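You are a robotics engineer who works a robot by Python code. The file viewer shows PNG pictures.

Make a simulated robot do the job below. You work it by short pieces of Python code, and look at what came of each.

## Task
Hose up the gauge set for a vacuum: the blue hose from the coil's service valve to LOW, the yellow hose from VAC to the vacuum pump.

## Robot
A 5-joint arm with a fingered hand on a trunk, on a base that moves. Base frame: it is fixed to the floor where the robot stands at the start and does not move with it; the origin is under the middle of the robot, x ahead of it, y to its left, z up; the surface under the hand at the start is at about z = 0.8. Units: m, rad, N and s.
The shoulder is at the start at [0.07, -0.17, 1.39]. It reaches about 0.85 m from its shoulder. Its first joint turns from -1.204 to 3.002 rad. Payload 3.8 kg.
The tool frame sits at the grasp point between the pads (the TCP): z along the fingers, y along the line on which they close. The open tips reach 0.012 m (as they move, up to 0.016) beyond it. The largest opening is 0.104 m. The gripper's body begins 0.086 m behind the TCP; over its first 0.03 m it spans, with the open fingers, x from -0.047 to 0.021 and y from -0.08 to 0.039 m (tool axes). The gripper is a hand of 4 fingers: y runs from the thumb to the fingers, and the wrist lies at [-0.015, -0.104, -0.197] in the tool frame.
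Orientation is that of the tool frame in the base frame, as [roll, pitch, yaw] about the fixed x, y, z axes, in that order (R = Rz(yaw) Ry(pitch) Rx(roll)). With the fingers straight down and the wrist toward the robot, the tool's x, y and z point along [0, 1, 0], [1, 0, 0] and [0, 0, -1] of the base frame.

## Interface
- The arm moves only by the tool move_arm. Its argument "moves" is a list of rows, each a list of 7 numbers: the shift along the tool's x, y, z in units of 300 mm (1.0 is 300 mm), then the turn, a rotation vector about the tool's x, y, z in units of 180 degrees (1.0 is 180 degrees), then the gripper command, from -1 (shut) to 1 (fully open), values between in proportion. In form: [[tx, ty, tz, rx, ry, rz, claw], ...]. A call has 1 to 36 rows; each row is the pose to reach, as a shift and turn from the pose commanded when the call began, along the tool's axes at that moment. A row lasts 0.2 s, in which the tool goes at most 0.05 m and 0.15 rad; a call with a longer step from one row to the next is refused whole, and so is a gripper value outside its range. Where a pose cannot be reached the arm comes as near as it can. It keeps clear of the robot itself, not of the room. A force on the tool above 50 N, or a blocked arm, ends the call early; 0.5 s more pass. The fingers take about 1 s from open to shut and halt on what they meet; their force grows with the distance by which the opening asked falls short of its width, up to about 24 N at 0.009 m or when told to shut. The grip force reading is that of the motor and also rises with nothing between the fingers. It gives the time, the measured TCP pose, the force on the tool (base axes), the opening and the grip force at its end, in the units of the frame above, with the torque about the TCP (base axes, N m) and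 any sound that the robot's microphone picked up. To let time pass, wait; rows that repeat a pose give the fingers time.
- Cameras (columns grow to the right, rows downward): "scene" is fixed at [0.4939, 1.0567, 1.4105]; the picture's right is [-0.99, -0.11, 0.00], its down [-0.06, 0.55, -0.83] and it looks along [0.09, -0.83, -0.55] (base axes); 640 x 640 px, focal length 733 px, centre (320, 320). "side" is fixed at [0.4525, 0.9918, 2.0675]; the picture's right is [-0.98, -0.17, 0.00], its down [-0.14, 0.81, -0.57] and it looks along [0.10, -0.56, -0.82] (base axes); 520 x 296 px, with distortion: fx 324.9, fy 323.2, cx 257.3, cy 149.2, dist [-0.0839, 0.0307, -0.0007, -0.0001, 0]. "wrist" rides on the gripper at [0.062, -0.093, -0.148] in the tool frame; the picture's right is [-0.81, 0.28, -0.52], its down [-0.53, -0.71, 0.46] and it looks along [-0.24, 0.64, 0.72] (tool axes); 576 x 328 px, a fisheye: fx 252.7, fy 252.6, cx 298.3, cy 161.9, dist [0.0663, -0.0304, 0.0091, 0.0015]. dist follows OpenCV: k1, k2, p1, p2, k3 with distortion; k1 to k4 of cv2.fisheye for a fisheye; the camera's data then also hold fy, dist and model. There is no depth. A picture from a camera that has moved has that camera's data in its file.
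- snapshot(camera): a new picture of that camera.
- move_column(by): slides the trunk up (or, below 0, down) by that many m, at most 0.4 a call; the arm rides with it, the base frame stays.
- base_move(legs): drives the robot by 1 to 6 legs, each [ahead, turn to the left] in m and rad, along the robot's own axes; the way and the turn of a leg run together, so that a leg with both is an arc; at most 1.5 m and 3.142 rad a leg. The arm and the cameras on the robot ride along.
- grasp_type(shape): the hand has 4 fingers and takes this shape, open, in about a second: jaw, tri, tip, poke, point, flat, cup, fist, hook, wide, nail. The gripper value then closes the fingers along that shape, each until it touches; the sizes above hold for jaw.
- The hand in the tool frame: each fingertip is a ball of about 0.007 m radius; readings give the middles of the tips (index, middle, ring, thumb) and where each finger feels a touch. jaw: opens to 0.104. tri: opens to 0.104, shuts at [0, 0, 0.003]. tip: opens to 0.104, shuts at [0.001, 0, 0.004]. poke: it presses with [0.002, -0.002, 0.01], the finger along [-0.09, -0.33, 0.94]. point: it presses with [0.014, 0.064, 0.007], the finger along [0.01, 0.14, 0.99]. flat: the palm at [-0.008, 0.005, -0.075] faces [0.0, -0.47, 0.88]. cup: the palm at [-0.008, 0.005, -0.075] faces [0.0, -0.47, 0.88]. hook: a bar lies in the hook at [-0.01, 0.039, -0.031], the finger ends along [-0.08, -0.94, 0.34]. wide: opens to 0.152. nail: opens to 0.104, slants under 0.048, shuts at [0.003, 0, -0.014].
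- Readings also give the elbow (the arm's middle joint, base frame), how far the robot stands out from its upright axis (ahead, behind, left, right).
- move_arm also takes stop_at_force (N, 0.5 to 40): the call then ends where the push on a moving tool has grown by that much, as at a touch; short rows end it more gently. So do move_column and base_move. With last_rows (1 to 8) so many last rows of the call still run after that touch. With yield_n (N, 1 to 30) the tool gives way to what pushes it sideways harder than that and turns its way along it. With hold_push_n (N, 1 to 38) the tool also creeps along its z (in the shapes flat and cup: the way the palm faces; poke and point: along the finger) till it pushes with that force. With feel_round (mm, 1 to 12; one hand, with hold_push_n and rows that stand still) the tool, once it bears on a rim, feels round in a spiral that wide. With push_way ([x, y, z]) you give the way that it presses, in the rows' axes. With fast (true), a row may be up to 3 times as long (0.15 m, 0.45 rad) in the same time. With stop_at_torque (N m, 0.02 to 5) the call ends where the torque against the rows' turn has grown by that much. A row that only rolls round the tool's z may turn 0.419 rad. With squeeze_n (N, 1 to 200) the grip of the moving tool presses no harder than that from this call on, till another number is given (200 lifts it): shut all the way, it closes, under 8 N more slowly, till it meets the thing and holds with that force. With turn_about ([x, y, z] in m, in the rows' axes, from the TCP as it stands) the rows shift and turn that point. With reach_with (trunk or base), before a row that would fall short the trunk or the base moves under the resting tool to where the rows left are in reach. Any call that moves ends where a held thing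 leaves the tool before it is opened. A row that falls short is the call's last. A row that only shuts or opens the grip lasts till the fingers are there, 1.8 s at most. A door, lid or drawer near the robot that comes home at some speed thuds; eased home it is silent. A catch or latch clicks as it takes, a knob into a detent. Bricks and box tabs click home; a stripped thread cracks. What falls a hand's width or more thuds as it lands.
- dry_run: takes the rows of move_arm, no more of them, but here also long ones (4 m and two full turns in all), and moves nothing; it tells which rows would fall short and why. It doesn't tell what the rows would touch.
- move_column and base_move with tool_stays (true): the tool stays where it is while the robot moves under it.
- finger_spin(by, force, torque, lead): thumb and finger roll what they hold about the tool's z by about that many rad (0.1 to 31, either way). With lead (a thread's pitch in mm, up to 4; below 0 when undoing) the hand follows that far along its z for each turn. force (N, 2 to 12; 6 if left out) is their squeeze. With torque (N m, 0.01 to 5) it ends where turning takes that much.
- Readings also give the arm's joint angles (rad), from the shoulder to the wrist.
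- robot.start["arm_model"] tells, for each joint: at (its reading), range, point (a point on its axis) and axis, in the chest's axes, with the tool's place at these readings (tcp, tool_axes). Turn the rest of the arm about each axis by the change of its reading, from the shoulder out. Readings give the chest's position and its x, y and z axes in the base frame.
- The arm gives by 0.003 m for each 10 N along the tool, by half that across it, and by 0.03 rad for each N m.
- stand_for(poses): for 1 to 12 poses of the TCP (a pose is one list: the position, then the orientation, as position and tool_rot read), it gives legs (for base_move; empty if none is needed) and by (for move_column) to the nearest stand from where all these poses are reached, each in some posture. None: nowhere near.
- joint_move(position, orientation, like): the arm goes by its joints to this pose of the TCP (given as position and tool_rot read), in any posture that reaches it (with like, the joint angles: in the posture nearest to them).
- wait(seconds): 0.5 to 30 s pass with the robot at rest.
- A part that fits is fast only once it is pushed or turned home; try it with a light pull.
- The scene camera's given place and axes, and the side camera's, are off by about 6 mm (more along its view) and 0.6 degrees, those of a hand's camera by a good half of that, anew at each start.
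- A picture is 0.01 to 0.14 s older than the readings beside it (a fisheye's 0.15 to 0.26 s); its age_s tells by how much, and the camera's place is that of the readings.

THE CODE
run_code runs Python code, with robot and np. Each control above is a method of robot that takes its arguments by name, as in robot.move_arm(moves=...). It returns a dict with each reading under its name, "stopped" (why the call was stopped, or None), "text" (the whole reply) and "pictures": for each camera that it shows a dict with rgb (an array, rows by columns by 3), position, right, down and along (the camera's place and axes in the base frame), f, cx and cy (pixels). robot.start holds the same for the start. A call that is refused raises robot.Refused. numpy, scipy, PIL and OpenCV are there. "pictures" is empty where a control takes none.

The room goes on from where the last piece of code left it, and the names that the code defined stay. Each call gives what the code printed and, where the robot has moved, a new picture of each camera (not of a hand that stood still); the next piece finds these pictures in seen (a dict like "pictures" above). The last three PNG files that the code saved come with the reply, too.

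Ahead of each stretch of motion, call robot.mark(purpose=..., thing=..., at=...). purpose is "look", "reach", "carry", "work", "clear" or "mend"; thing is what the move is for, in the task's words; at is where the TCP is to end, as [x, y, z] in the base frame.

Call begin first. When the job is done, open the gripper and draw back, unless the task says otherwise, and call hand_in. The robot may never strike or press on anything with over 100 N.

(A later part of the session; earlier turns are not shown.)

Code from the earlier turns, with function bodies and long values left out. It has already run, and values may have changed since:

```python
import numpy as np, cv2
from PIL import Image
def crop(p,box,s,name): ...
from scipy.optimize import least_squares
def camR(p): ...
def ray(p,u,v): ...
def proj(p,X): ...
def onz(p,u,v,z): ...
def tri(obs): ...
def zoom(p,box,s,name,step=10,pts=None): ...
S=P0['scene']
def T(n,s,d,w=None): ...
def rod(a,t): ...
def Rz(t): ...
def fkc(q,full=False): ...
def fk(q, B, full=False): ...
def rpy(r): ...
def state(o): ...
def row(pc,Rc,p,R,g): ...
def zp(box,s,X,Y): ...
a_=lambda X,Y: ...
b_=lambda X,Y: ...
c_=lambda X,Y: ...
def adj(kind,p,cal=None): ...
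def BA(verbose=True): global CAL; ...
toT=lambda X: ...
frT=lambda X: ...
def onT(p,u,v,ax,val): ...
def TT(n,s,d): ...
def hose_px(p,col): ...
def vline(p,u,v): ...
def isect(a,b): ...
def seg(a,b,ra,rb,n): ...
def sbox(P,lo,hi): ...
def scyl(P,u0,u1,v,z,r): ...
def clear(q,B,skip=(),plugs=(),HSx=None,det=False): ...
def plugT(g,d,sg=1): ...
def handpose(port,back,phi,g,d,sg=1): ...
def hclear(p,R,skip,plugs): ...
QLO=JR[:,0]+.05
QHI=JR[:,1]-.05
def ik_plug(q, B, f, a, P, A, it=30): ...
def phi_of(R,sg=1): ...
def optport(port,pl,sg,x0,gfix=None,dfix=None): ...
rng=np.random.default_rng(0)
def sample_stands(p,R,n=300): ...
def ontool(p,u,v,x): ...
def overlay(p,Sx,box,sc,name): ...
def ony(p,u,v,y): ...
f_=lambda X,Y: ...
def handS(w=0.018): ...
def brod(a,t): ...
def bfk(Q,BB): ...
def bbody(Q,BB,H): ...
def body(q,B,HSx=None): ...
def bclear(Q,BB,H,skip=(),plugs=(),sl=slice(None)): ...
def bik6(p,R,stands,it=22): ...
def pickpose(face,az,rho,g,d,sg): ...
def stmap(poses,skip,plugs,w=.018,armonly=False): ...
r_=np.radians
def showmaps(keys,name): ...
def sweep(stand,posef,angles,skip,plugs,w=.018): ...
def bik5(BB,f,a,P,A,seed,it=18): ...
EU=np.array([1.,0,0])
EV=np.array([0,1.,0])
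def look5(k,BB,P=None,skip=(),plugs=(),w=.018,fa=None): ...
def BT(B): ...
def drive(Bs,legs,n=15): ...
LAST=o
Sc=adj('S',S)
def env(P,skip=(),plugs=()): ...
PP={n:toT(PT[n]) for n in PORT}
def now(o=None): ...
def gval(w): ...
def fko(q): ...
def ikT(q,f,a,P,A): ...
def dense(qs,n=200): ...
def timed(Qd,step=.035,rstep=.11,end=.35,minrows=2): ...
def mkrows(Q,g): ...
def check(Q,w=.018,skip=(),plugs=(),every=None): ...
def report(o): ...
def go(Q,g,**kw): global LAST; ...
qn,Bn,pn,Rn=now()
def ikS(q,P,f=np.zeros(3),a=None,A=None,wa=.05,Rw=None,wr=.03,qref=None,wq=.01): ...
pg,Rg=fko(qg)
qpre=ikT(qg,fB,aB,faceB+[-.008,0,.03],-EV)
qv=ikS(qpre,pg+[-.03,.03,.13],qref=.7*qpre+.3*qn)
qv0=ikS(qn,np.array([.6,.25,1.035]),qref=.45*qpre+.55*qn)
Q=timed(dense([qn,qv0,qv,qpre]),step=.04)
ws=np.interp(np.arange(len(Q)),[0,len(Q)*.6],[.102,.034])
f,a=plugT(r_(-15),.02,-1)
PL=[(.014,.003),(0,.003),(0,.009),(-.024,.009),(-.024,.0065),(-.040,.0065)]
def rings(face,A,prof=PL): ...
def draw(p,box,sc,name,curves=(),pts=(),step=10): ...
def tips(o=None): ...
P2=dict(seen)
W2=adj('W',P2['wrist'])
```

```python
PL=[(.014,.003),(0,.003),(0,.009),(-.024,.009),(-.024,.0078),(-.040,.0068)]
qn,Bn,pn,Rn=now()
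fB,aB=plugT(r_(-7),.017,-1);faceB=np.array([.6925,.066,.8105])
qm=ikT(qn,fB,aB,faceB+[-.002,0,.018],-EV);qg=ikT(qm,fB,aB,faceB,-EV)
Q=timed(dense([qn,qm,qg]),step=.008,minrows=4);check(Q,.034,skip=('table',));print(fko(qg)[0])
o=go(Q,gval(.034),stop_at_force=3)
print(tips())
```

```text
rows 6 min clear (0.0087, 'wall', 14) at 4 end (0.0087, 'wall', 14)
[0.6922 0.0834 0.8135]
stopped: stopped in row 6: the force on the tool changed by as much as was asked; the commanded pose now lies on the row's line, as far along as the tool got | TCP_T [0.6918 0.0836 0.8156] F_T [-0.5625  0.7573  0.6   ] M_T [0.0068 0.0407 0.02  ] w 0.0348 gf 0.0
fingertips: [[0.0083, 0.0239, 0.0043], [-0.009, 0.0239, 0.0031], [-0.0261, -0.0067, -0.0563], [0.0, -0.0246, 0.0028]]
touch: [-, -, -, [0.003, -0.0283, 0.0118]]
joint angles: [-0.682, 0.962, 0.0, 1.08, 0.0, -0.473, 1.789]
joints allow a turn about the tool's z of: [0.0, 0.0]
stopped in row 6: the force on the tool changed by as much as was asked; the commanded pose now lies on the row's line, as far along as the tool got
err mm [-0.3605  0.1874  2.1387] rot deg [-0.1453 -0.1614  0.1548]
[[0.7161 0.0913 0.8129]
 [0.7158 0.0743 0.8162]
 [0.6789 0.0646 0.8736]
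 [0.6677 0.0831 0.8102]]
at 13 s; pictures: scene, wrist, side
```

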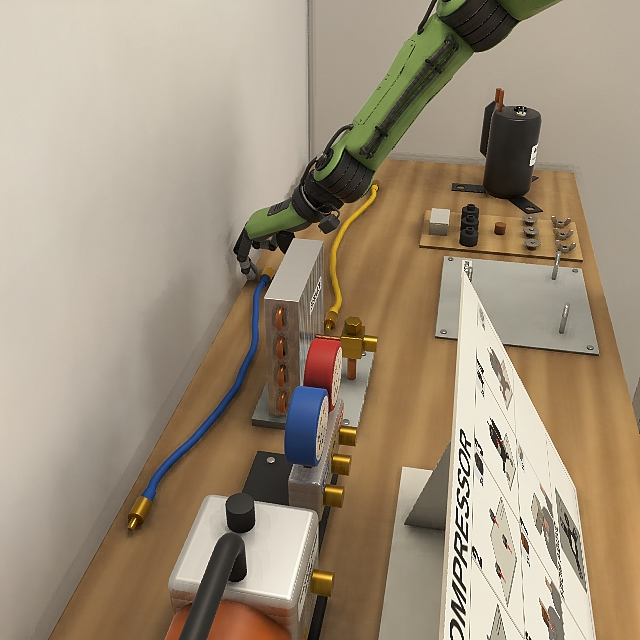

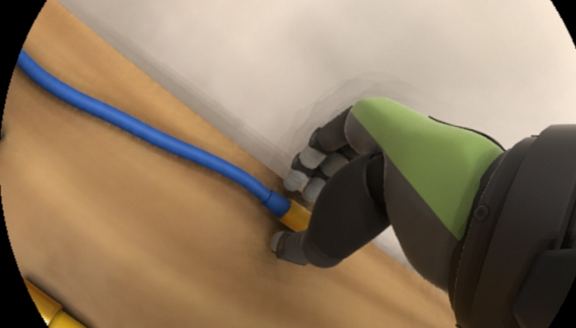

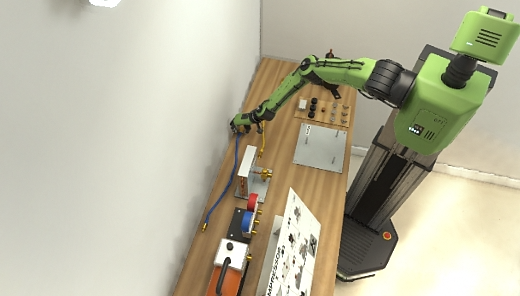

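```python
qn,Bn,pn,Rn=now()
q2=ikT(qn,np.zeros(3),aB,pn+[0,0,-.001],Rn@aB)
o=go(np.array([qn,(qn+q2)/2,q2,q2,q2]),[-.55,-.7,-1,-1,-1])
print(tips())
W3=adj('W',robot.snapshot(camera='wrist')['pictures']['wrist'])
draw(W3,(230,150,350,270),8,'a.png',rings([.6925,.066,.8096],-EV),tips())
```

```text
stopped: None | TCP_T [0.693  0.0852 0.8164] F_T [-0.5465  0.558   4.    ] M_T [-0.0016  0.0199  0.05  ] w 0.0156 gf 23.8
mean force: [-0.31, 0.82, 3.7]
fingertips: [[0.0074, 0.0138, 0.0037], [-0.0101, 0.0146, 0.0015], [-0.0261, -0.0062, -0.062], [0.0004, -0.0097, 0.0015]]
touch: [[0.0063, 0.0096, 0.0039], [-0.0087, 0.0102, 0.0054], -, [-0.0001, -0.0057, 0.0025]]
joint angles: [-0.679, 0.962, 0.0, 1.077, 0.0, -0.471, 1.784]
joints allow a turn about the tool's z of: [0.0, 0.0]
err mm [1.1755 1.5994 1.8   ] rot deg [ 0.1707 -0.1372 -0.0433]
[[0.7072 0.0921 0.8134]
 [0.7076 0.075  0.8177]
 [0.6798 0.0667 0.88  ]
 [0.6835 0.0853 0.8138]]
at 15 s; pictures: scene, wrist, side, a.png
```

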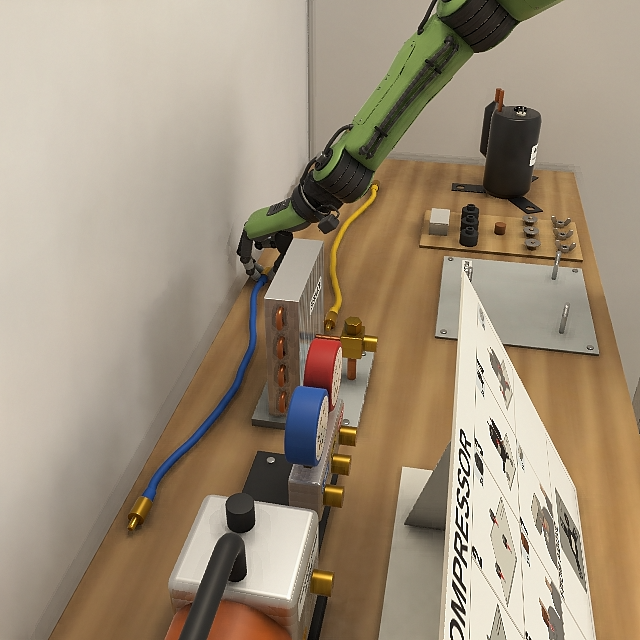

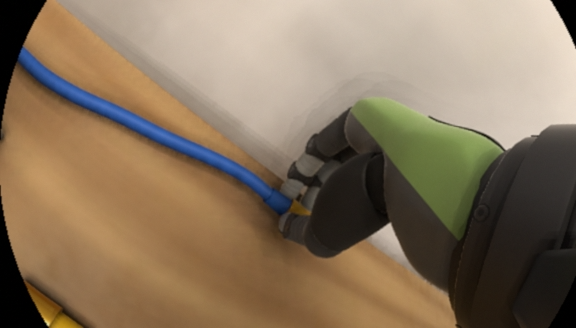

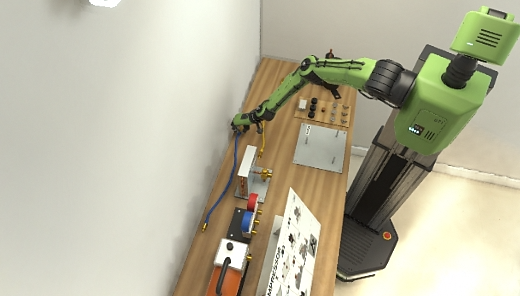

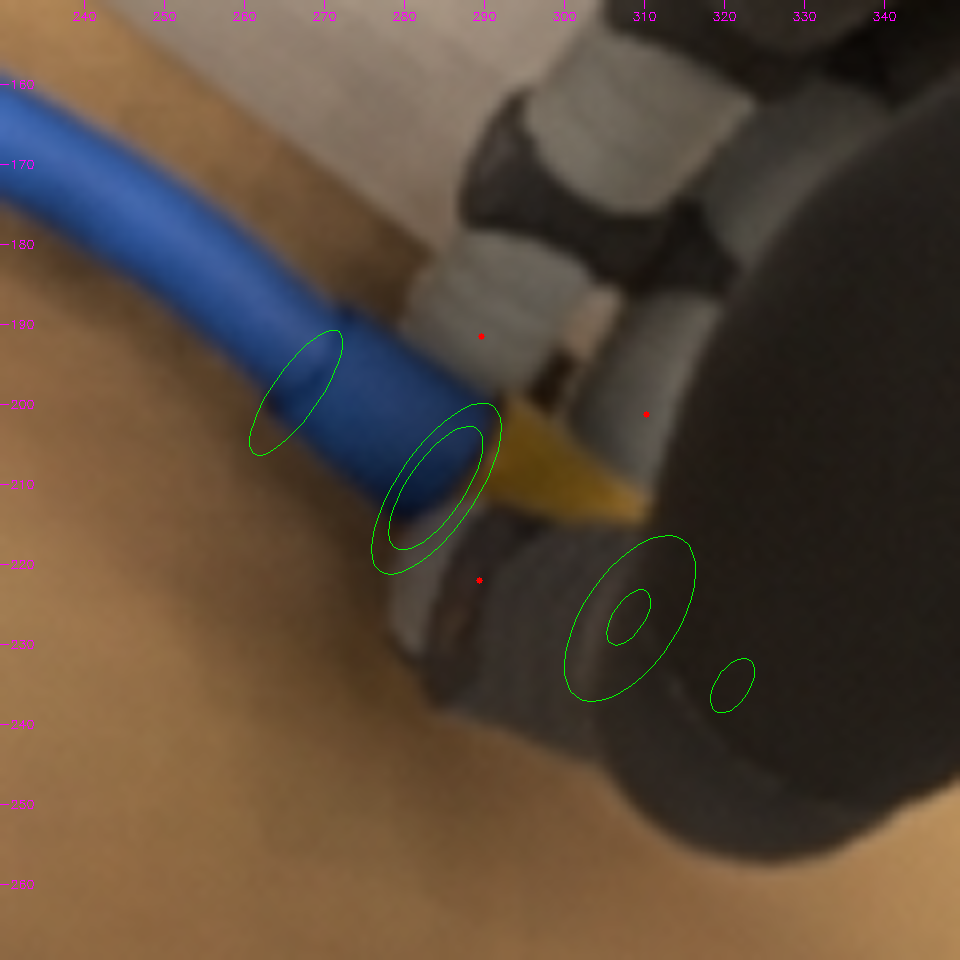

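```python
qn,Bn,pn,Rn=now();EK=np.array([0,0,1.])
def unit(x): x=np.array(x,float);return x/np.linalg.norm(x)
wp=[([.685,.083,.86],[0,-1,0]),([.665,.06,1.0],[0,-1,.3]),([.655,.03,1.2],[0,-1,.9]),([.63,.01,1.385],[.1,-.6,1]),([.57,-.01,1.41],[.1,-.6,1]),([.50,-.02,1.405],[.1,-.6,1])]
qs=[qn]
for P,A in wp: qs.append(ikS(qs[-1],np.array(P),a=aB,A=unit(A),wa=.02,wq=.012))
for q in qs: p,R=fko(q);print(np.round(q,2),p,R@aB,R[:,2])
Q=timed(dense(qs),step=.032,rstep=.11,end=.2);check(Q,skip=('table',));print(robot.dry_run(moves=mkrows(Q,-1))['text'])
```

```text
[-0.68  0.96  1.08 -0.47  1.78] [0.693  0.0852 0.8164] [ 0.0019 -1.     -0.0004] [ 0.109  -0.1212 -0.9866]
[-0.93  1.14  1.32 -0.61  1.98] [0.6854 0.0831 0.8593] [ 0.0421 -0.9964  0.073 ] [ 0.1242 -0.1884 -0.9742]
[-1.1   1.33  1.75 -1.66  2.06] [0.6658 0.0603 0.9987] [-0.2673 -0.8304  0.4889] [ 0.4221 -0.6529 -0.6289]
[-1.1   1.43  1.57 -1.96 -0.04] [0.6919 0.0238 1.1717] [0.496  0.7062 0.5052] [ 0.3271 -0.587   0.7406]
[ 0.12  1.57  0.57 -1.96 -0.38] [ 0.7095 -0.0577  1.3805] [ 0.2396 -0.2538  0.9371] [-0.6943 -0.7104  0.1152]
[-0.23  1.58  0.18 -1.96 -0.41] [ 0.6274 -0.1191  1.4299] [ 0.2966 -0.0525  0.9536] [-0.8691 -0.3157  0.3808]
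[-0.11  1.58  0.08 -1.96 -0.41] [ 0.602  -0.1332  1.4141] [ 0.2277 -0.1793  0.9571] [-0.9172 -0.2671  0.2955]
rows 50 min clear (-0.09, 'wall', 37) at 37 end (-0.054, 'wall', 51)
Traceback (most recent call last):
  File "code33", line 8, in <module>
    Q=timed(dense(qs),step=.032,rstep=.11,end=.2);check(Q,skip=('table',));print(robot.dry_run(moves=mkrows(Q,-1))['text'])
                                                                                 ~~~~~~~~~~~~~^^^^^^^^^^^^^^^^^^^^
Refused: the rows must be a list of 1 to 36 entries
at 15 s; pictures: none, as the robot has not moved
```

```python
def multi(P,a,A,n=40,wa=.03,z=None):
    Bz=now()[1].copy()
    if z is not None:Bz[2]=z
    out=[]
    for _ in range(n):
        def res(x):
            p,R=fk(x,Bz);return np.r_[p-P,wa*(R@a-A),.002*(x-[-.5,1.3,1.2,0,1.3])]
        s=least_squares(res,rng.uniform(QLO,QHI),bounds=(QLO,QHI),max_nfev=60)
        if np.linalg.norm(s.fun[:3])<.01 and not any(np.abs(s.x-x[1]).max()<.2 for x in out): out.append((s.cost,s.x))
    for c,q in sorted(out,key=lambda x:x[0])[:3]:
        p,R=fk(q,Bz);print('  ',np.round(P,2),np.round(q,2),'a',np.round(R@a,2),'z',np.round(R[:,2],2),clear(q,Bz,det=True)[0])
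for P in ([.66,.08,1.0],[.66,.1,1.2],[.65,.12,1.40],[.5,0,1.40],[.5,.1,1.40],[.48,.15,1.2],[.38,.27,1.05],[.36,.32,.93]):
    multi(np.array(P),aB,unit([0,0,1]) if P[2]>1.1 else (unit([0,-1,.5]) if P[0]>.6 else unit([1,0,.2])),25);print()
```

```text
[0.66 0.08 1.  ] [-1.1   1.36  1.8  -1.66  1.98] a [-0.18 -0.82  0.54] z [ 0.42 -0.66 -0.62] (0.0395, 'coil', 45)
   [0.66 0.08 1.  ] [ 0.65  1.01  0.08 -1.59  0.16] a [ 0.07 -0.73  0.68] z [-0.75 -0.56 -0.34] (-0.0367, 'wall', 51)
   [0.66 0.08 1.  ] [-1.1   1.33  0.57  1.16  2.49] a [ 0.02 -0.81 -0.59] z [-0.58  0.36 -0.73] (-0.0021, 'wall', 37)

   [0.66 0.1  1.2 ] [-1.1   1.5   0.08  1.95  2.95] a [-0.3  -0.77 -0.57] z [-0.78  0.46 -0.42] (-0.0387, 'wall', 51)





   [0.38 0.27 1.05] [-0.69  0.82  1.19  1.96  0.04] a [0.77 0.34 0.54] z [-0.29  0.96  0.03] (0.0504, 'studs', 45)

   [0.36 0.32 0.93] [-0.38  0.42  0.73  1.94  0.19] a [0.97 0.05 0.23] z [ 0.07  1.   -0.  ] (-0.0526, 'studs', 49)
   [0.36 0.32 0.93] [-0.33  0.36  2.25 -1.91 -0.3 ] a [ 0.97 -0.    0.23] z [ 0.28 -0.67 -0.69] (0.0543, 'table', 73)
at 15 s; pictures: none, as the robot has not moved
```

```python
def multi(P,a,A,Bz,n=40,wa=.03):
    out=[]
    for k in range(n):
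        def res(x):
            p,R=fk(x,Bz);return np.r_[p-P,wa*(R@a-A),.002*(x-[-.5,1.3,1.2,0,1.3])]
        s=least_squares(res,rng.uniform(QLO,QHI) if k else [-.7,1.5,1.5,-.5,1.8],bounds=(QLO,QHI),max_nfev=60)
        if np.linalg.norm(s.fun[:3])<.01 and not any(np.abs(s.x-x[1]).max()<.2 for x in out): out.append((s.cost,s.x))
    for c,q in sorted(out,key=lambda x:x[0])[:2]:
        p,R=fk(q,Bz);print('  ',np.round(P,2),np.round(q,2),'a',np.round(R@a,2),'z',np.round(R[:,2],2),clear(q,Bz,det=True)[0])
def Bs_(s,z=None,dth=0): 
    B=now()[1];return np.array([B[0]+s*np.cos(B[3]),B[1]+s*np.sin(B[3]),B[2] if z is None else z,B[3]+dth])
for s_ in (-.2,-.25,-.3):
    print('== back',s_,Bs_(s_))
    look5('valve',[Bs_(s_,z) for z in (1.15,1.2,1.25,1.3,1.35,1.39)],P=PP['valve']-[.009,0,0],skip=('valve',))
    look5('pickA2',[Bs_(s_,z) for z in (1.25,1.3,1.39,1.44)],P=[.5,-.12,.811])
    for P in ([.62,0.05,1.40],[.5,-.05,1.40],[.5,-.12,1.38],[.47,.1,1.15]): multi(np.array(P),aB,EK,Bs_(s_),8)
```

```text
== back -0.2 [-0.08    0.0174  1.3898  1.2163]
   valve [-0.08   0.017  1.15   1.216] --
   valve [-0.08   0.017  1.2    1.216] --
   valve [-0.08   0.017  1.25   1.216] [-0.48  1.13  1.76  0.07  0.92] roll 32.1 sv 0.046 [(0.0137, 'vbody', 30), (0.0552, 'cplate', 18)]
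   valve [-0.08   0.017  1.3    1.216] [-0.33  0.79  1.41  0.53  0.66] roll 49.0 sv 0.021 [(0.0132, 'studs', 45), (0.0143, 'vbody', 29)]
   valve [-0.08   0.017  1.35   1.216] --
   valve [-0.08   0.017  1.39   1.216] --
   pickA2 [-0.08   0.017  1.25   1.216] --
   pickA2 [-0.08   0.017  1.3    1.216] --
   pickA2 [-0.08   0.017  1.39   1.216] [-0.9   0.94  1.55 -0.89  1.82] roll 0.2 sv 0.079 [(0.0158, 'tray', 20), (0.0678, 'studs', 45)]
   pickA2 [-0.08   0.017  1.44   1.216] [-0.71  0.79  1.32 -0.77  1.61] roll -2.3 sv 0.098 [(0.017, 'tray', 20), (0.0729, 'studs', 45)]
   [0.47 0.1  1.15] [-0.89  1.49  0.97  1.96 -1.21] a [-0.31 -0.1   0.95] z [-0.4   0.91  0.09] (0.0714, 'wall', 51)
== back -0.25 [-0.0973 -0.0294  1.3898  1.2163]
   valve [-0.097 -0.029  1.15   1.216] [-0.42  1.44  1.86 -0.05  1.23] roll 31.2 sv 0.031 [(0.0136, 'vbody', 30), (0.0554, 'cplate', 18)]
   valve [-0.097 -0.029  1.2    1.216] [-0.31  1.05  1.69  0.18  0.9 ] roll 43.6 sv 0.043 [(0.0148, 'vbody', 29), (0.0301, 'studs', 45)]
   valve [-0.097 -0.029  1.25   1.216] [-0.19  0.76  1.36  0.58  0.69] roll 57.6 sv 0.022 [(-0.0141, 'studs', 45), (0.0132, 'vbody', 29)]
   valve [-0.097 -0.029  1.3    1.216] --
   valve [-0.097 -0.029  1.35   1.216] --
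   valve [-0.097 -0.029  1.39   1.216] --
   pickA2 [-0.097 -0.029  1.25   1.216] --
   pickA2 [-0.097 -0.029  1.3    1.216] --
   pickA2 [-0.097 -0.029  1.39   1.216] [-0.75  0.9   1.53 -0.98  1.7 ] roll 2.3 sv 0.084 [(0.0147, 'tray', 20), (0.0637, 'studs', 45)]
   pickA2 [-0.097 -0.029  1.44   1.216] [-0.58  0.76  1.3  -0.85  1.52] roll -1.0 sv 0.096 [(0.0164, 'tray', 20), (0.0703, 'studs', 45)]
   [0.47 0.1  1.15] [-0.53  1.29  0.94  1.93 -0.65] a [0.01 0.01 1.  ] z [-0.19  0.97  0.12] (0.0964, 'wall', 51)
   [0.47 0.1  1.15] [-1.06  1.99  2.46 -1.96  1.01] a [0.33 0.09 0.94] z [ 0.91 -0.39 -0.15] (0.1411, 'table', 73)
== back -0.3 [-0.1147 -0.0763  1.3898  1.2163]
   valve [-0.115 -0.076  1.15   1.216] [-0.1   0.9   1.54  0.36  0.84] roll 58.7 sv 0.037 [(-0.0175, 'studs', 45), (0.0132, 'vbody', 29)]
   valve [-0.115 -0.076  1.2    1.216] [0.02 0.68 1.19 0.77 0.68] roll 71.1 sv 0.017 [(-0.0398, 'studs', 45), (0.0148, 'vbody', 29)]
   valve [-0.115 -0.076  1.25   1.216] --
   valve [-0.115 -0.076  1.3    1.216] --
   valve [-0.115 -0.076  1.35   1.216] --
   valve [-0.115 -0.076  1.39   1.216] --
   pickA2 [-0.115 -0.076  1.25   1.216] [-1.08  1.38  1.98 -1.45  2.28] roll 19.6 sv 0.035 [(0.002, 'tray', 21), (0.0258, 'studs', 45)]
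   pickA2 [-0.115 -0.076  1.3    1.216] [-0.87  1.14  1.83 -1.28  1.95] roll 11.9 sv 0.055 [(0.0079, 'tray', 21), (0.0439, 'studs', 45)]
   pickA2 [-0.115 -0.076  1.39   1.216] [-0.58  0.84  1.48 -1.04  1.57] roll 3.2 sv 0.087 [(0.0143, 'tray', 20), (0.0618, 'studs', 45)]
   pickA2 [-0.115 -0.076  1.44   1.216] [-0.43  0.73  1.24 -0.9   1.41] roll -0.6 sv 0.093 [(0.0161, 'tray', 20), (0.0693, 'studs', 45)]
   [0.62 0.05 1.4 ] [-0.11  1.7   1.98 -1.83  0.06] a [-0.01 -0.    1.  ] z [ 0.66 -0.74  0.13] (0.1052, 'wall', 0)
   [0.62 0.05 1.4 ] [0.12 1.55 0.44 1.93 0.  ] a [0.01 0.   1.  ] z [0.2  0.97 0.12] (0.0306, 'wall', 49)
   [0.47 0.1  1.15] [-0.43  1.26  0.99  1.75 -0.58] a [0.01 0.01 1.  ] z [-0.07  0.99  0.12] (0.1179, 'wall', 51)
   [0.47 0.1  1.15] [-1.1   2.14  2.37 -1.9   1.15] a [0.28 0.05 0.96] z [ 0.95 -0.3  -0.14] (0.1584, 'table', 73)
at 15 s; pictures: none, as the robot has not moved
```

```python
def look5s(name,fa,P,A,BB,seeds,skip=(),plugs=(),w=.018):
    BB=np.array(BB,float);res=[[] for _ in BB]
    for sd in seeds:
        Q,ok,roll,sv=bik5(BB,fa[0],fa[1],np.array(P,float),np.array(A,float),sd,40)
        for i in range(len(BB)):
            if ok[i] and not any(np.abs(Q[i]-x[0]).max()<.05 for x in res[i]): res[i].append((Q[i],roll[i],sv[i]))
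    for i,b in enumerate(BB):
        for q,roll,sv in res[i]: print('  ',name,np.round(b,3),np.round(q,2),'roll %.1f sv %.3f'%(roll,sv),clear(q,b,skip+('table',),plugs,handS(w),True)[:2])
        if not res[i]: print('  ',name,np.round(b,3),'--')
SD=[[-.3,.2,1.6,-1,-.8],[.3,.1,1.,-1.2,-.8],[-.8,.9,1.5,.2,.5],[-.9,.9,1.2,-.2,1.8],[-.2,.3,1.2,-.5,1.0],[-.9,2,1.8,-.3,1.8]]
for P in ([.67,.2,1.1],[.67,.28,1.25],[.66,.33,1.39],[.66,.4,1.39]): multi(np.array(P),aB,EK,Bs_(0),8)
for dth in (-.5,-.65,-.8):
    print('== turn',dth)
    look5s('valve',(fB,aB),PP['valve']-[.009,0,0],EU,[Bs_(0,z,dth) for z in (1.3,1.39,1.46)],SD,('valve',))
    look5s('pickA',plugT(r_(-15),.02,-1),[.5,-.12,.81],-EV,[Bs_(0,z,dth) for z in (1.3,1.39,1.46)],SD)
    for P in ([.62,-.05,1.39],[.52,-.05,1.39],[.5,-.12,1.37],[.47,.1,1.15]): multi(np.array(P),aB,EK,Bs_(0,None,dth),6)
```

```text
[0.67 0.2  1.1 ] [-1.1   1.68  1.99 -1.83  1.06] a [ 0.18 -0.06  0.98] z [ 0.67 -0.74 -0.05] (0.0543, 'table', 73)
   [0.67 0.2  1.1 ] [-0.49  1.19  0.32  1.96 -0.69] a [-0.09  0.23  0.97] z [ 0.34  0.94 -0.06] (0.0061, 'wall', 45)
   [0.67 0.28 1.25] [-1.1   1.88  0.25  1.92  2.95] a [ 0.05 -0.83 -0.55] z [-0.87  0.11 -0.47] (-0.0845, 'wall', 51)
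   [0.66 0.4  1.39] [ 0.1   1.52  0.76  1.86 -0.  ] a [0. 0. 1.] z [-0.05  0.99  0.12] (-0.0608, 'wall', 51)
   [0.66 0.4  1.39] [-0.18  1.78  2.25 -1.78  0.19] a [-0.01 -0.    1.  ] z [ 0.87 -0.48  0.13] (0.0543, 'table', 73)
== turn -0.5
   valve [-0.011  0.205  1.3    0.716] --
   valve [-0.011  0.205  1.39   0.716] [ 0.18  0.05  1.61 -1.7  -0.93] roll -36.0 sv 0.103 [(0.0151, 'vbody', 30), (0.0505, 'cplate', 9)]
   valve [-0.011  0.205  1.46   0.716] [ 0.18  0.04  1.36 -1.45 -0.93] roll -35.6 sv 0.096 [(0.015, 'vbody', 30), (0.0506, 'cplate', 9)]
   pickA [-0.011  0.205  1.3    0.716] --
   pickA [-0.011  0.205  1.39   0.716] [-0.77  0.94  1.53 -0.67  1.33] roll -3.2 sv 0.083 [(0.0174, 'tray', 20), (0.0737, 'studs', 45)]
   pickA [-0.011  0.205  1.46   0.716] [-0.52  0.72  1.21 -0.51  1.05] roll -4.6 sv 0.103 [(0.0181, 'tray', 20), (0.0765, 'studs', 45)]
   [0.47 0.1  1.15] [-0.77  1.43  1.29  1.85 -0.84] a [ 0.01 -0.    1.  ] z [0.03 0.99 0.12] (0.117, 'table', 73)
== turn -0.65
   valve [-0.011  0.205  1.3    0.566] [ 0.27 -0.08  1.82 -1.92 -1.05] roll -28.0 sv 0.111 [(0.0133, 'vbody', 30), (0.0523, 'cplate', 9)]
   valve [-0.011  0.205  1.39   0.566] [ 0.21 -0.07  1.58 -1.63 -1.06] roll -28.6 sv 0.108 [(0.0134, 'vbody', 30), (0.0522, 'cplate', 9)]
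   valve [-0.011  0.205  1.46   0.566] [ 0.21 -0.07  1.33 -1.38 -1.06] roll -29.2 sv 0.101 [(0.0135, 'vbody', 30), (0.052, 'cplate', 9)]
   pickA [-0.011  0.205  1.3    0.566] [-0.9   1.27  1.87 -0.85  1.57] roll 0.9 sv 0.035 [(0.0154, 'tray', 20), (0.0654, 'studs', 45)]
   pickA [-0.011  0.205  1.39   0.566] [-0.55  0.82  1.55 -0.71  1.03] roll -0.6 sv 0.086 [(0.0162, 'tray', 20), (0.0685, 'studs', 45)]
   pickA [-0.011  0.205  1.46   0.566] [-0.36  0.65  1.22 -0.55  0.8 ] roll -3.1 sv 0.093 [(0.0174, 'tray', 20), (0.0735, 'studs', 45)]
   [ 0.62 -0.05  1.39] [-0.17  1.76  2.3  -1.88  0.16] a [-0.01  0.    1.  ] z [ 0.35 -0.93  0.13] (0.0975, 'wall', 14)
   [ 0.62 -0.05  1.39] [0.1  1.53 0.74 1.96 0.02] a [0.02 0.02 1.  ] z [0.5  0.86 0.09] (0.093, 'wall', 45)
   [0.47 0.1  1.15] [-0.64  1.37  1.48  1.56 -0.73] a [0.01 0.   1.  ] z [0.28 0.95 0.12] (0.1367, 'table', 73)
== turn -0.8
   valve [-0.011  0.205  1.3    0.416] [ 0.28 -0.22  1.78 -1.85 -1.18] roll -20.8 sv 0.112 [(0.0124, 'vbody', 30), (0.054, 'cplate', 9)]
   valve [-0.011  0.205  1.39   0.416] [ 0.23 -0.19  1.53 -1.56 -1.19] roll -22.4 sv 0.110 [(0.0125, 'vbody', 30), (0.0536, 'cplate', 9)]
   valve [-0.011  0.205  1.46   0.416] [ 0.24 -0.17  1.27 -1.32 -1.19] roll -23.8 sv 0.101 [(0.0127, 'vbody', 30), (0.0533, 'cplate', 9)]
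   pickA [-0.011  0.205  1.3    0.416] [-0.55  0.95  1.87 -0.9   1.04] roll 5.4 sv 0.064 [(0.0126, 'tray', 21), (0.0567, 'studs', 45)]
   pickA [-0.011  0.205  1.39   0.416] [-0.36  0.68  1.54 -0.74  0.72] roll 1.2 sv 0.080 [(0.0153, 'tray', 20), (0.0648, 'studs', 45)]
   pickA [-0.011  0.205  1.46   0.416] [-0.19  0.54  1.2  -0.58  0.55] roll -2.2 sv 0.078 [(0.0169, 'tray', 20), (0.0717, 'studs', 45)]
   [ 0.62 -0.05  1.39] [ 0.09  1.51  1.09  1.56 -0.02] a [0.01 0.   1.  ] z [0.66 0.75 0.12] (0.1056, 'wall', 18)
   [ 0.62 -0.05  1.39] [-0.29  2.01  2.35 -1.58  0.44] a [ 0.   -0.01  1.  ] z [ 0.58 -0.81  0.12] (0.1046, 'wall', 0)
   [ 0.52 -0.05  1.39] [0.08 1.56 1.1  1.96 0.19] a [0.15 0.14 0.98] z [ 0.3   0.95 -0.05] (0.1446, 'wall', 49)
   [0.47 0.1  1.15] [-0.57  1.28  1.72  1.17 -0.69] a [0.01 0.   1.  ] z [0.56 0.82 0.12] (0.1559, 'table', 73)
at 15 s; pictures: none, as the robot has not moved
```

```python
def optpath(qa,Bz,wps,a,init,f=np.zeros(3),qend=None,wa=.015,ws=.012,marg=.02,skip=('table',),plugs=(),w=.018):
    # wps: list of (P, A or None, weight); init: list of q
    n=len(wps);H=handS(w);BB=np.tile(Bz,(n,1));Pw=np.array([x[0] for x in wps],float);Aw=np.array([unit(x[1]) for x in wps]);Ww=np.array([x[2] for x in wps])[:,None]
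    def res(x):
        Q=x.reshape(n,5);p,R,_,_=bfk(Q,BB);full=np.vstack([qa,Q]+([qend] if qend is not None else []))
        return np.r_[((p+R@f-Pw)*Ww).ravel(),(wa*(R@a-Aw)).ravel(),ws*np.diff(full,axis=0).ravel(),ws*1.5*np.diff(full,2,axis=0).ravel(),3*np.minimum(bclear(Q,BB,H,skip,plugs)-marg,0)]
    s=least_squares(res,np.clip(np.array(init),QLO+.041,QHI-.041).ravel(),bounds=(np.tile(QLO+.04,n),np.tile(QHI-.04,n)),max_nfev=60)
    Q=s.x.reshape(n,5)
    for q in Q: p,R=fk(q,Bz);print('  ',np.round(p+R@f,3),np.round(q,2),'a',np.round(R@a,2),'z',np.round(R[:,2],2),clear(q,Bz,skip,plugs,H,True)[0])
    return Q
def lin(qs,n):
    qs=np.array(qs,float);return np.array([np.interp(np.linspace(0,len(qs)-1,n),np.arange(len(qs)),qs[:,j]) for j in range(5)]).T
qn,Bn,pn,Rn=now()
wps=[([.686,.084,.86],[0,-1,0],1),([.672,.09,.95],[0,-1,.3],.6),([.67,.13,1.05],[0,-1,1],.5),([.67,.2,1.15],[0,-.4,1],.4),([.67,.28,1.25],[0,0,1],.3),([.667,.34,1.33],[0,0,1],.3),([.66,.38,1.39],[0,0,1],1)]
QL=optpath(qn,Bn,wps,aB,lin([[-.93,1.14,1.32,-.61,1.98],[-1.05,1.4,1.8,-1.6,1.6],[-.8,1.7,2.1,-1.8,.8],[-.18,1.78,2.25,-1.78,.19]],7))
for dth in (-.85,-1.0):
    Bt=Bs_(0,None,dth);print('turn',dth,fk(QL[-1],Bt)[0])
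    look5s('valve',(fB,aB),PP['valve']-[.009,0,0],EU,[Bt],SD,('valve',))
    look5s('pickA',plugT(r_(-15),.02,-1),[.5,-.1,.81],-EV,[Bt],SD)
    wps=[([.51,-.15,1.39],[0,0,1],.6),([.50,-.11,1.34],[0,0,1],1),([.49,-.03,1.25],[0,.3,1],.5),([.47,.07,1.15],[.3,.3,1],.5),([.45,.17,1.05],[.8,.4,1],.5),([.43,.26,.96],[1,.3,.4],.5),([.425,.315,.895],[1,0,0],1)]
    QV=optpath(QL[-1],Bt,wps,aB,lin([[-.3,1.7,2.3,-1.7,.3],[-.4,.8,2.2,-1.5,0],[.2,-.2,1.6,-1.5,-1.2]],7))
```

```text
[0.686 0.084 0.861] [-0.74  1.03  1.33 -0.94  1.67] a [-0.02 -0.95  0.3 ] z [ 0.18 -0.41 -0.89] (0.023, 'wall', 14)
   [0.673 0.09  0.948] [-0.83  1.17  1.62 -1.43  1.46] a [ 0.01 -0.75  0.66] z [ 0.27 -0.72 -0.64] (0.0199, 'coil', 45)
   [0.671 0.131 1.048] [-0.82  1.33  1.81 -1.79  1.15] a [ 0.04 -0.46  0.89] z [ 0.37 -0.87 -0.33] (0.0383, 'coil', 45)
   [0.681 0.207 1.139] [-0.73  1.5   1.95 -1.92  0.76] a [ 0.12 -0.16  0.98] z [ 0.51 -0.85 -0.08] (0.0428, 'wall', 9)
   [0.688 0.297 1.237] [-0.54  1.64  2.06 -1.92  0.45] a [ 0.12 -0.    0.99] z [ 0.67 -0.74  0.04] (0.0378, 'wall', 9)
   [0.675 0.349 1.326] [-0.35  1.73  2.17 -1.92  0.27] a [0.04 0.03 1.  ] z [ 0.75 -0.65  0.11] (0.0516, 'wall', 0)
   [0.66 0.38 1.39] [-0.21  1.79  2.24 -1.87  0.16] a [-0.03  0.03  1.  ] z [ 0.82 -0.55  0.16] (0.0674, 'wall', 0)
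turn -0.85 [ 0.5634 -0.1833  1.39  ]
   valve [-0.011  0.205  1.39   0.366] [ 0.23 -0.23  1.51 -1.54 -1.23] roll -20.6 sv 0.110 [(0.0124, 'vbody', 30), (0.0541, 'cplate', 9)]
   pickA [-0.011  0.205  1.39   0.366] [-0.26  0.59  1.55 -0.81  0.57] roll 0.1 sv 0.072 [(0.019, 'tray', 20), (0.067, 'studs', 45)]
   [ 0.535 -0.149  1.39 ] [ 0.02  1.58  2.42 -1.92 -0.16] a [0.11 0.01 0.99] z [ 0.23 -0.97  0.11] (0.1745, 'wall', 14)
   [ 0.541 -0.129  1.335] [ 0.17  1.26  2.42 -1.92 -0.44] a [ 0.26 -0.12  0.96] z [ 0.28 -0.96 -0.07] (0.1705, 'wall', 14)
   [ 0.546 -0.047  1.23 ] [ 0.23  0.81  2.42 -1.92 -0.74] a [ 0.52 -0.22  0.83] z [ 0.41 -0.85 -0.33] (0.1533, 'comp', 59)
   [0.51  0.068 1.124] [ 0.17  0.36  2.42 -1.92 -1.05] a [ 0.78 -0.15  0.61] z [ 0.49 -0.65 -0.58] (0.171, 'studs', 59)
   [0.454 0.17  1.048] [ 0.04 -0.    2.39 -1.85 -1.32] a [0.9  0.   0.43] z [ 0.49 -0.43 -0.75] (0.1285, 'coil', 9)
   [0.43  0.259 0.961] [ 0.01 -0.22  2.09 -1.69 -1.45] a [0.96 0.1  0.25] z [ 0.38 -0.3  -0.87] (0.0797, 'vbody', 9)
   [0.425 0.315 0.895] [ 0.04 -0.29  1.8  -1.52 -1.47] a [0.98 0.14 0.16] z [ 0.31 -0.26 -0.92] (0.0439, 'pvalve', 9)
turn -1.0 [ 0.4989 -0.2647  1.39  ]
   valve [-0.011  0.205  1.39   0.216] [ 0.25 -0.35  1.43 -1.49 -1.35] roll -15.4 sv 0.106 [(0.0124, 'vbody', 30), (0.0554, 'cplate', 9)]
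   pickA [-0.011  0.205  1.39   0.216] [ 0.83  0.33  0.12 -1.19 -0.23] roll -50.5 sv 0.018 [(0.0261, 'tray', 18), (0.0982, 'studs', 18)]
   pickA [-0.011  0.205  1.39   0.216] [-0.09  0.43  1.5  -0.85  0.29] roll -0.7 sv 0.050 [(0.0192, 'tray', 19), (0.0686, 'studs', 45)]
   [ 0.526 -0.168  1.387] [ 0.39  1.15  2.42 -1.76 -0.27] a [-0.07 -0.39  0.92] z [ 0.33 -0.91 -0.23] (0.1889, 'comp', 59)
   [ 0.531 -0.122  1.336] [ 0.51  0.82  2.42 -1.92 -0.64] a [ 0.18 -0.42  0.89] z [ 0.35 -0.87 -0.34] (0.1564, 'comp', 59)
   [ 0.534 -0.039  1.236] [ 0.4   0.49  2.42 -1.92 -0.99] a [ 0.54 -0.29  0.79] z [ 0.47 -0.77 -0.44] (0.1803, 'comp', 59)
   [0.497 0.07  1.134] [ 0.24  0.12  2.42 -1.92 -1.25] a [ 0.78 -0.17  0.6 ] z [ 0.52 -0.57 -0.64] (0.1602, 'studs', 59)
   [0.453 0.17  1.049] [ 0.14 -0.17  2.28 -1.9  -1.35] a [ 0.93 -0.13  0.33] z [ 0.38 -0.37 -0.85] (0.1292, 'coil', 9)
   [0.431 0.258 0.96 ] [ 0.17 -0.31  1.89 -1.82 -1.15] a [ 0.97 -0.23 -0.03] z [ 0.03 -0.28 -0.96] (0.0768, 'vbody', 9)
   [0.423 0.305 0.895] [ 0.3  -0.31  1.44 -1.71 -0.72] a [ 0.8  -0.52 -0.3 ] z [-0.36 -0.26 -0.9 ] (0.018, 'pvalve', 29)
at 15 s; pictures: none, as the robot has not moved
```

```python
m=hose_px(S,'y');YL=[]
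for y in range(192,308,12):
    xs=np.where(m[y,325:385])[0]+325
    if len(xs): YL.append(onT(Sc,xs.mean(),y,2,.806))
print(np.array(YL)[:,:2].round(3).tolist())
Q=timed(dense(np.vstack([qn,QL])),step=.03,rstep=.11,end=.15);check(Q,skip=('table',))
robot.mark(purpose='carry',thing='blue hose',at=list(map(float,frT(PP['valve']-[.017,0,0]))))
o=go(Q,-1)
```

```text
[[0.566, -0.3], [0.573, -0.239], [0.589, -0.18], [0.599, -0.126], [0.602, -0.076], [0.601, -0.029], [0.594, 0.013], [0.587, 0.053], [0.574, 0.09], [0.565, 0.125]]
rows 28 min clear (0.014, 'wall', 14) at 0 end (0.0674, 'wall', 0)
stopped: stopped in row 5: the held thing left the tool; the commanded pose is now the measured one | TCP_T [0.69   0.0823 0.8338] F_T [ 0.2475 -0.582  -0.2   ] M_T [-0.0291 -0.0124 -0.05  ] w 0.0002 gf 0.0
fingertips: [[0.0102, 0.0084, 0.0046], [-0.0088, 0.0068, 0.0043], [-0.0249, -0.0066, -0.0556], [-0.0003, -0.0067, 0.002]]
joint angles: [-0.707, 0.991, 0.0, 1.208, 0.0, -0.719, 1.731]
joints allow a turn about the tool's z of: [0.175, -0.175]
stopped in row 5: the held thing left the tool; the commanded pose is now the measured one
err mm [  29.3534 -296.4213 -557.0666] rot deg [ 78.9321  33.4527 -39.204 ]
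at 17 s; pictures: scene, wrist, side
```

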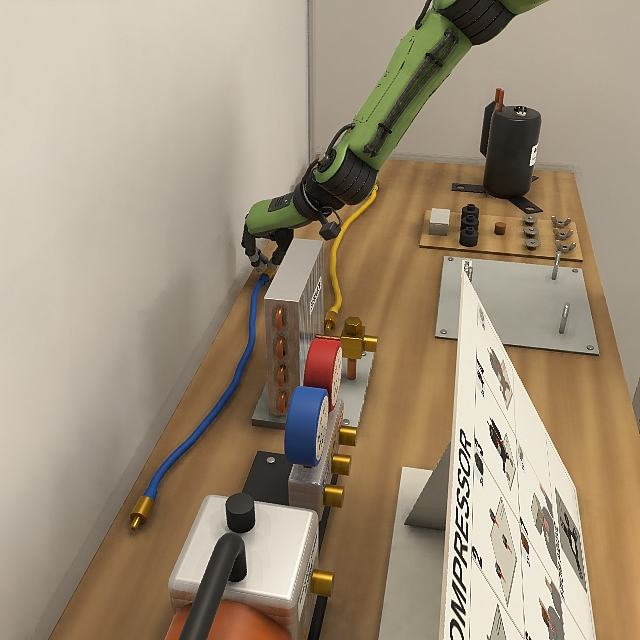

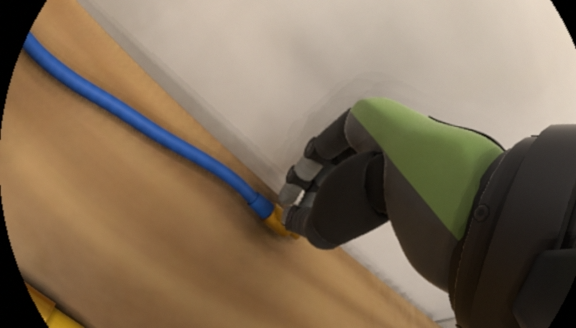

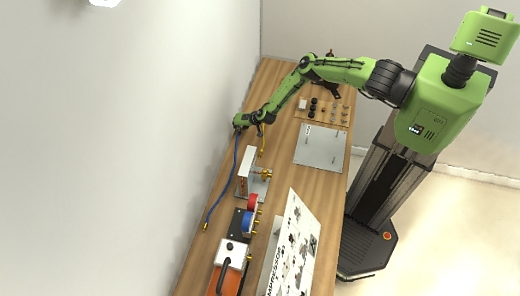

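```python
qn,Bn,pn,Rn=now()
fB,aB=plugT(r_(-7),.017,-1)
qr=ikT(qn,fB,aB,[.665,.066,.835],-EV);qm=ikS(qn,(pn+fko(qr)[0])/2+[0,0,.004],qref=(qn+qr)/2)
Q=timed(dense([qn,qm,qr]),step=.015,minrows=3);check(Q,.02);print(clear(qr,Bn,(),(),handS(.102),True))
robot.mark(purpose='mend',thing='blue hose',at=list(map(float,frT([.692,.082,.812]))))
o=go(Q,-.6)
LAST=robot.grasp_type(shape='nail');report(LAST)
W3=adj('W',robot.snapshot(camera='wrist')['pictures']['wrist'])
draw(W3,(200,110,380,320),5,'a.png',rings([.6925,.066,.8096],-EV),tips())
```

```text
rows 4 min clear (0.0192, 'wall', 14) at 0 end (0.0249, 'table', 18)
[(0.0127, 'wall', 14), (0.0217, 'table', 18), (0.0696, 'coil', 45), (0.1049, 'studs', 73)]
stopped: None | TCP_T [0.6647 0.0841 0.8381] F_T [ 0.4308 -0.3666 -0.2   ] M_T [-0.0008  0.01    0.01  ] w 0.0196 gf 0.0
fingertips: [[0.0086, 0.0171, 0.0035], [-0.0084, 0.0181, 0.0033], [-0.0249, -0.0066, -0.0556], [0.0001, -0.0193, 0.003]]
joint angles: [-0.895, 1.07, 0.0, 1.3, 0.0, -0.571, 2.0]
joints allow a turn about the tool's z of: [0.0, 0.0]
err mm [-0.067   0.713   0.1319] rot deg [ 0.1611  0.1025 -0.2327]
stopped: None | TCP_T [0.6646 0.0839 0.8382] F_T [-0.3231  0.275   0.4   ] M_T [-0.0116  0.0191 -0.03  ] w 0.0968 gf 0.0
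fingertips: [[0.0009, 0.0572, 0.0035], [-0.0091, -0.0032, -0.045], [-0.0249, -0.0066, -0.0556], [0.0002, -0.0588, 0.0014]]
joint angles: [-0.895, 1.072, 0.0, 1.3, 0.0, -0.569, 2.002]
at 20 s; pictures: scene, wrist, side, a.png
```

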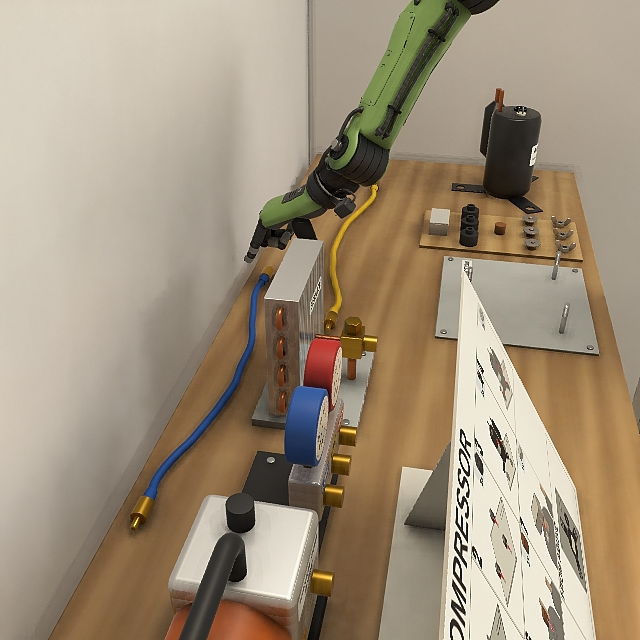

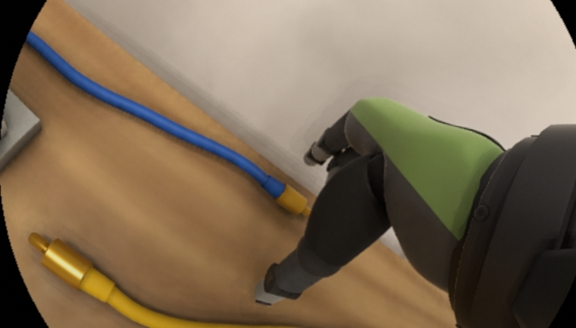

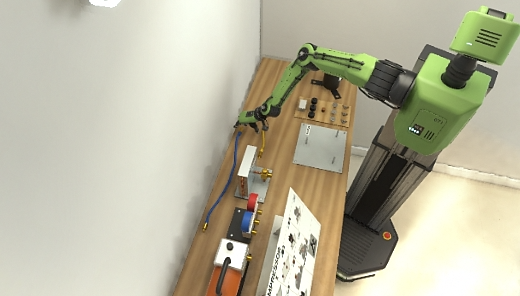

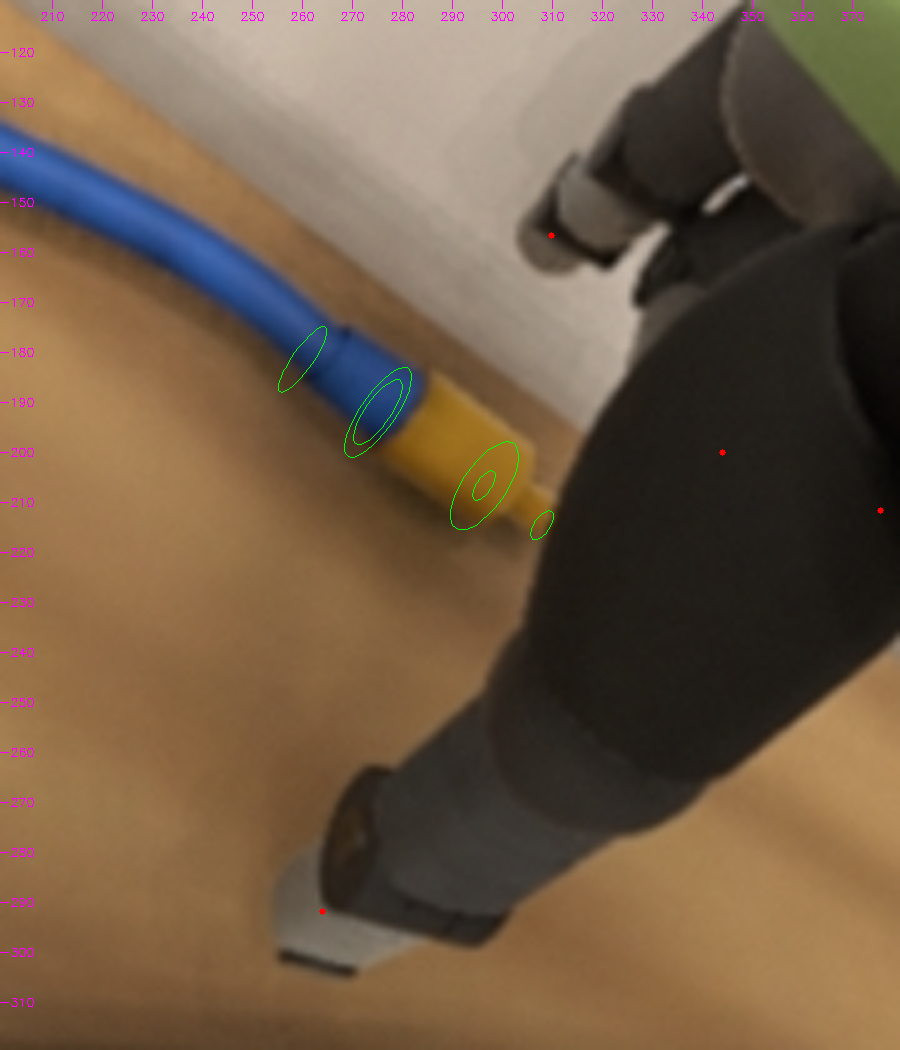

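```python
print([onT(W3,*x,2,.8096) for x in [(264.3,180),(279.3,191),(299,205)]])
qn,Bn,pn,Rn=now()
q2=ikT(qn,fB,aB,[.678,.066,.832],-EV)
Q=timed(dense([qn,q2]),step=.004,minrows=5)
o=go(Q,np.linspace(.6,gval(.031),len(Q)))
LAST_=LAST
W3=adj('W',robot.snapshot(camera='wrist')['pictures']['wrist']);S3=adj('S',robot.snapshot(camera='scene')['pictures']['scene'])
draw(W3,(220,100,400,300),5,'a.png',rings([.6965,.0645,.8096],-EV),tips())
draw(S3,(220,190,320,300),9,'b.png',[],tips())
```

```text
[array([0.6963, 0.1029, 0.8096]), array([0.6959, 0.0864, 0.8096]), array([0.6957, 0.0637, 0.8096])]
stopped: None | TCP_T [0.678  0.0835 0.8352] F_T [ 0.283   0.2234 -0.2   ] M_T [-0.0092 -0.0108  0.    ] w 0.038 gf 1.5
fingertips: [[0.0025, 0.0245, -0.0136], [-0.0091, -0.0022, -0.0469], [-0.0254, -0.0069, -0.0546], [0.0013, -0.0244, -0.0148]]
joint angles: [-0.84, 1.047, 0.0, 1.236, 0.0, -0.538, 1.946]
joints allow a turn about the tool's z of: [0.0, 0.0]
err mm [0.2636 0.1771 0.2355] rot deg [0.2087 0.0669 0.1078]
at 24 s; pictures: scene, wrist, side, a.png, b.png
```

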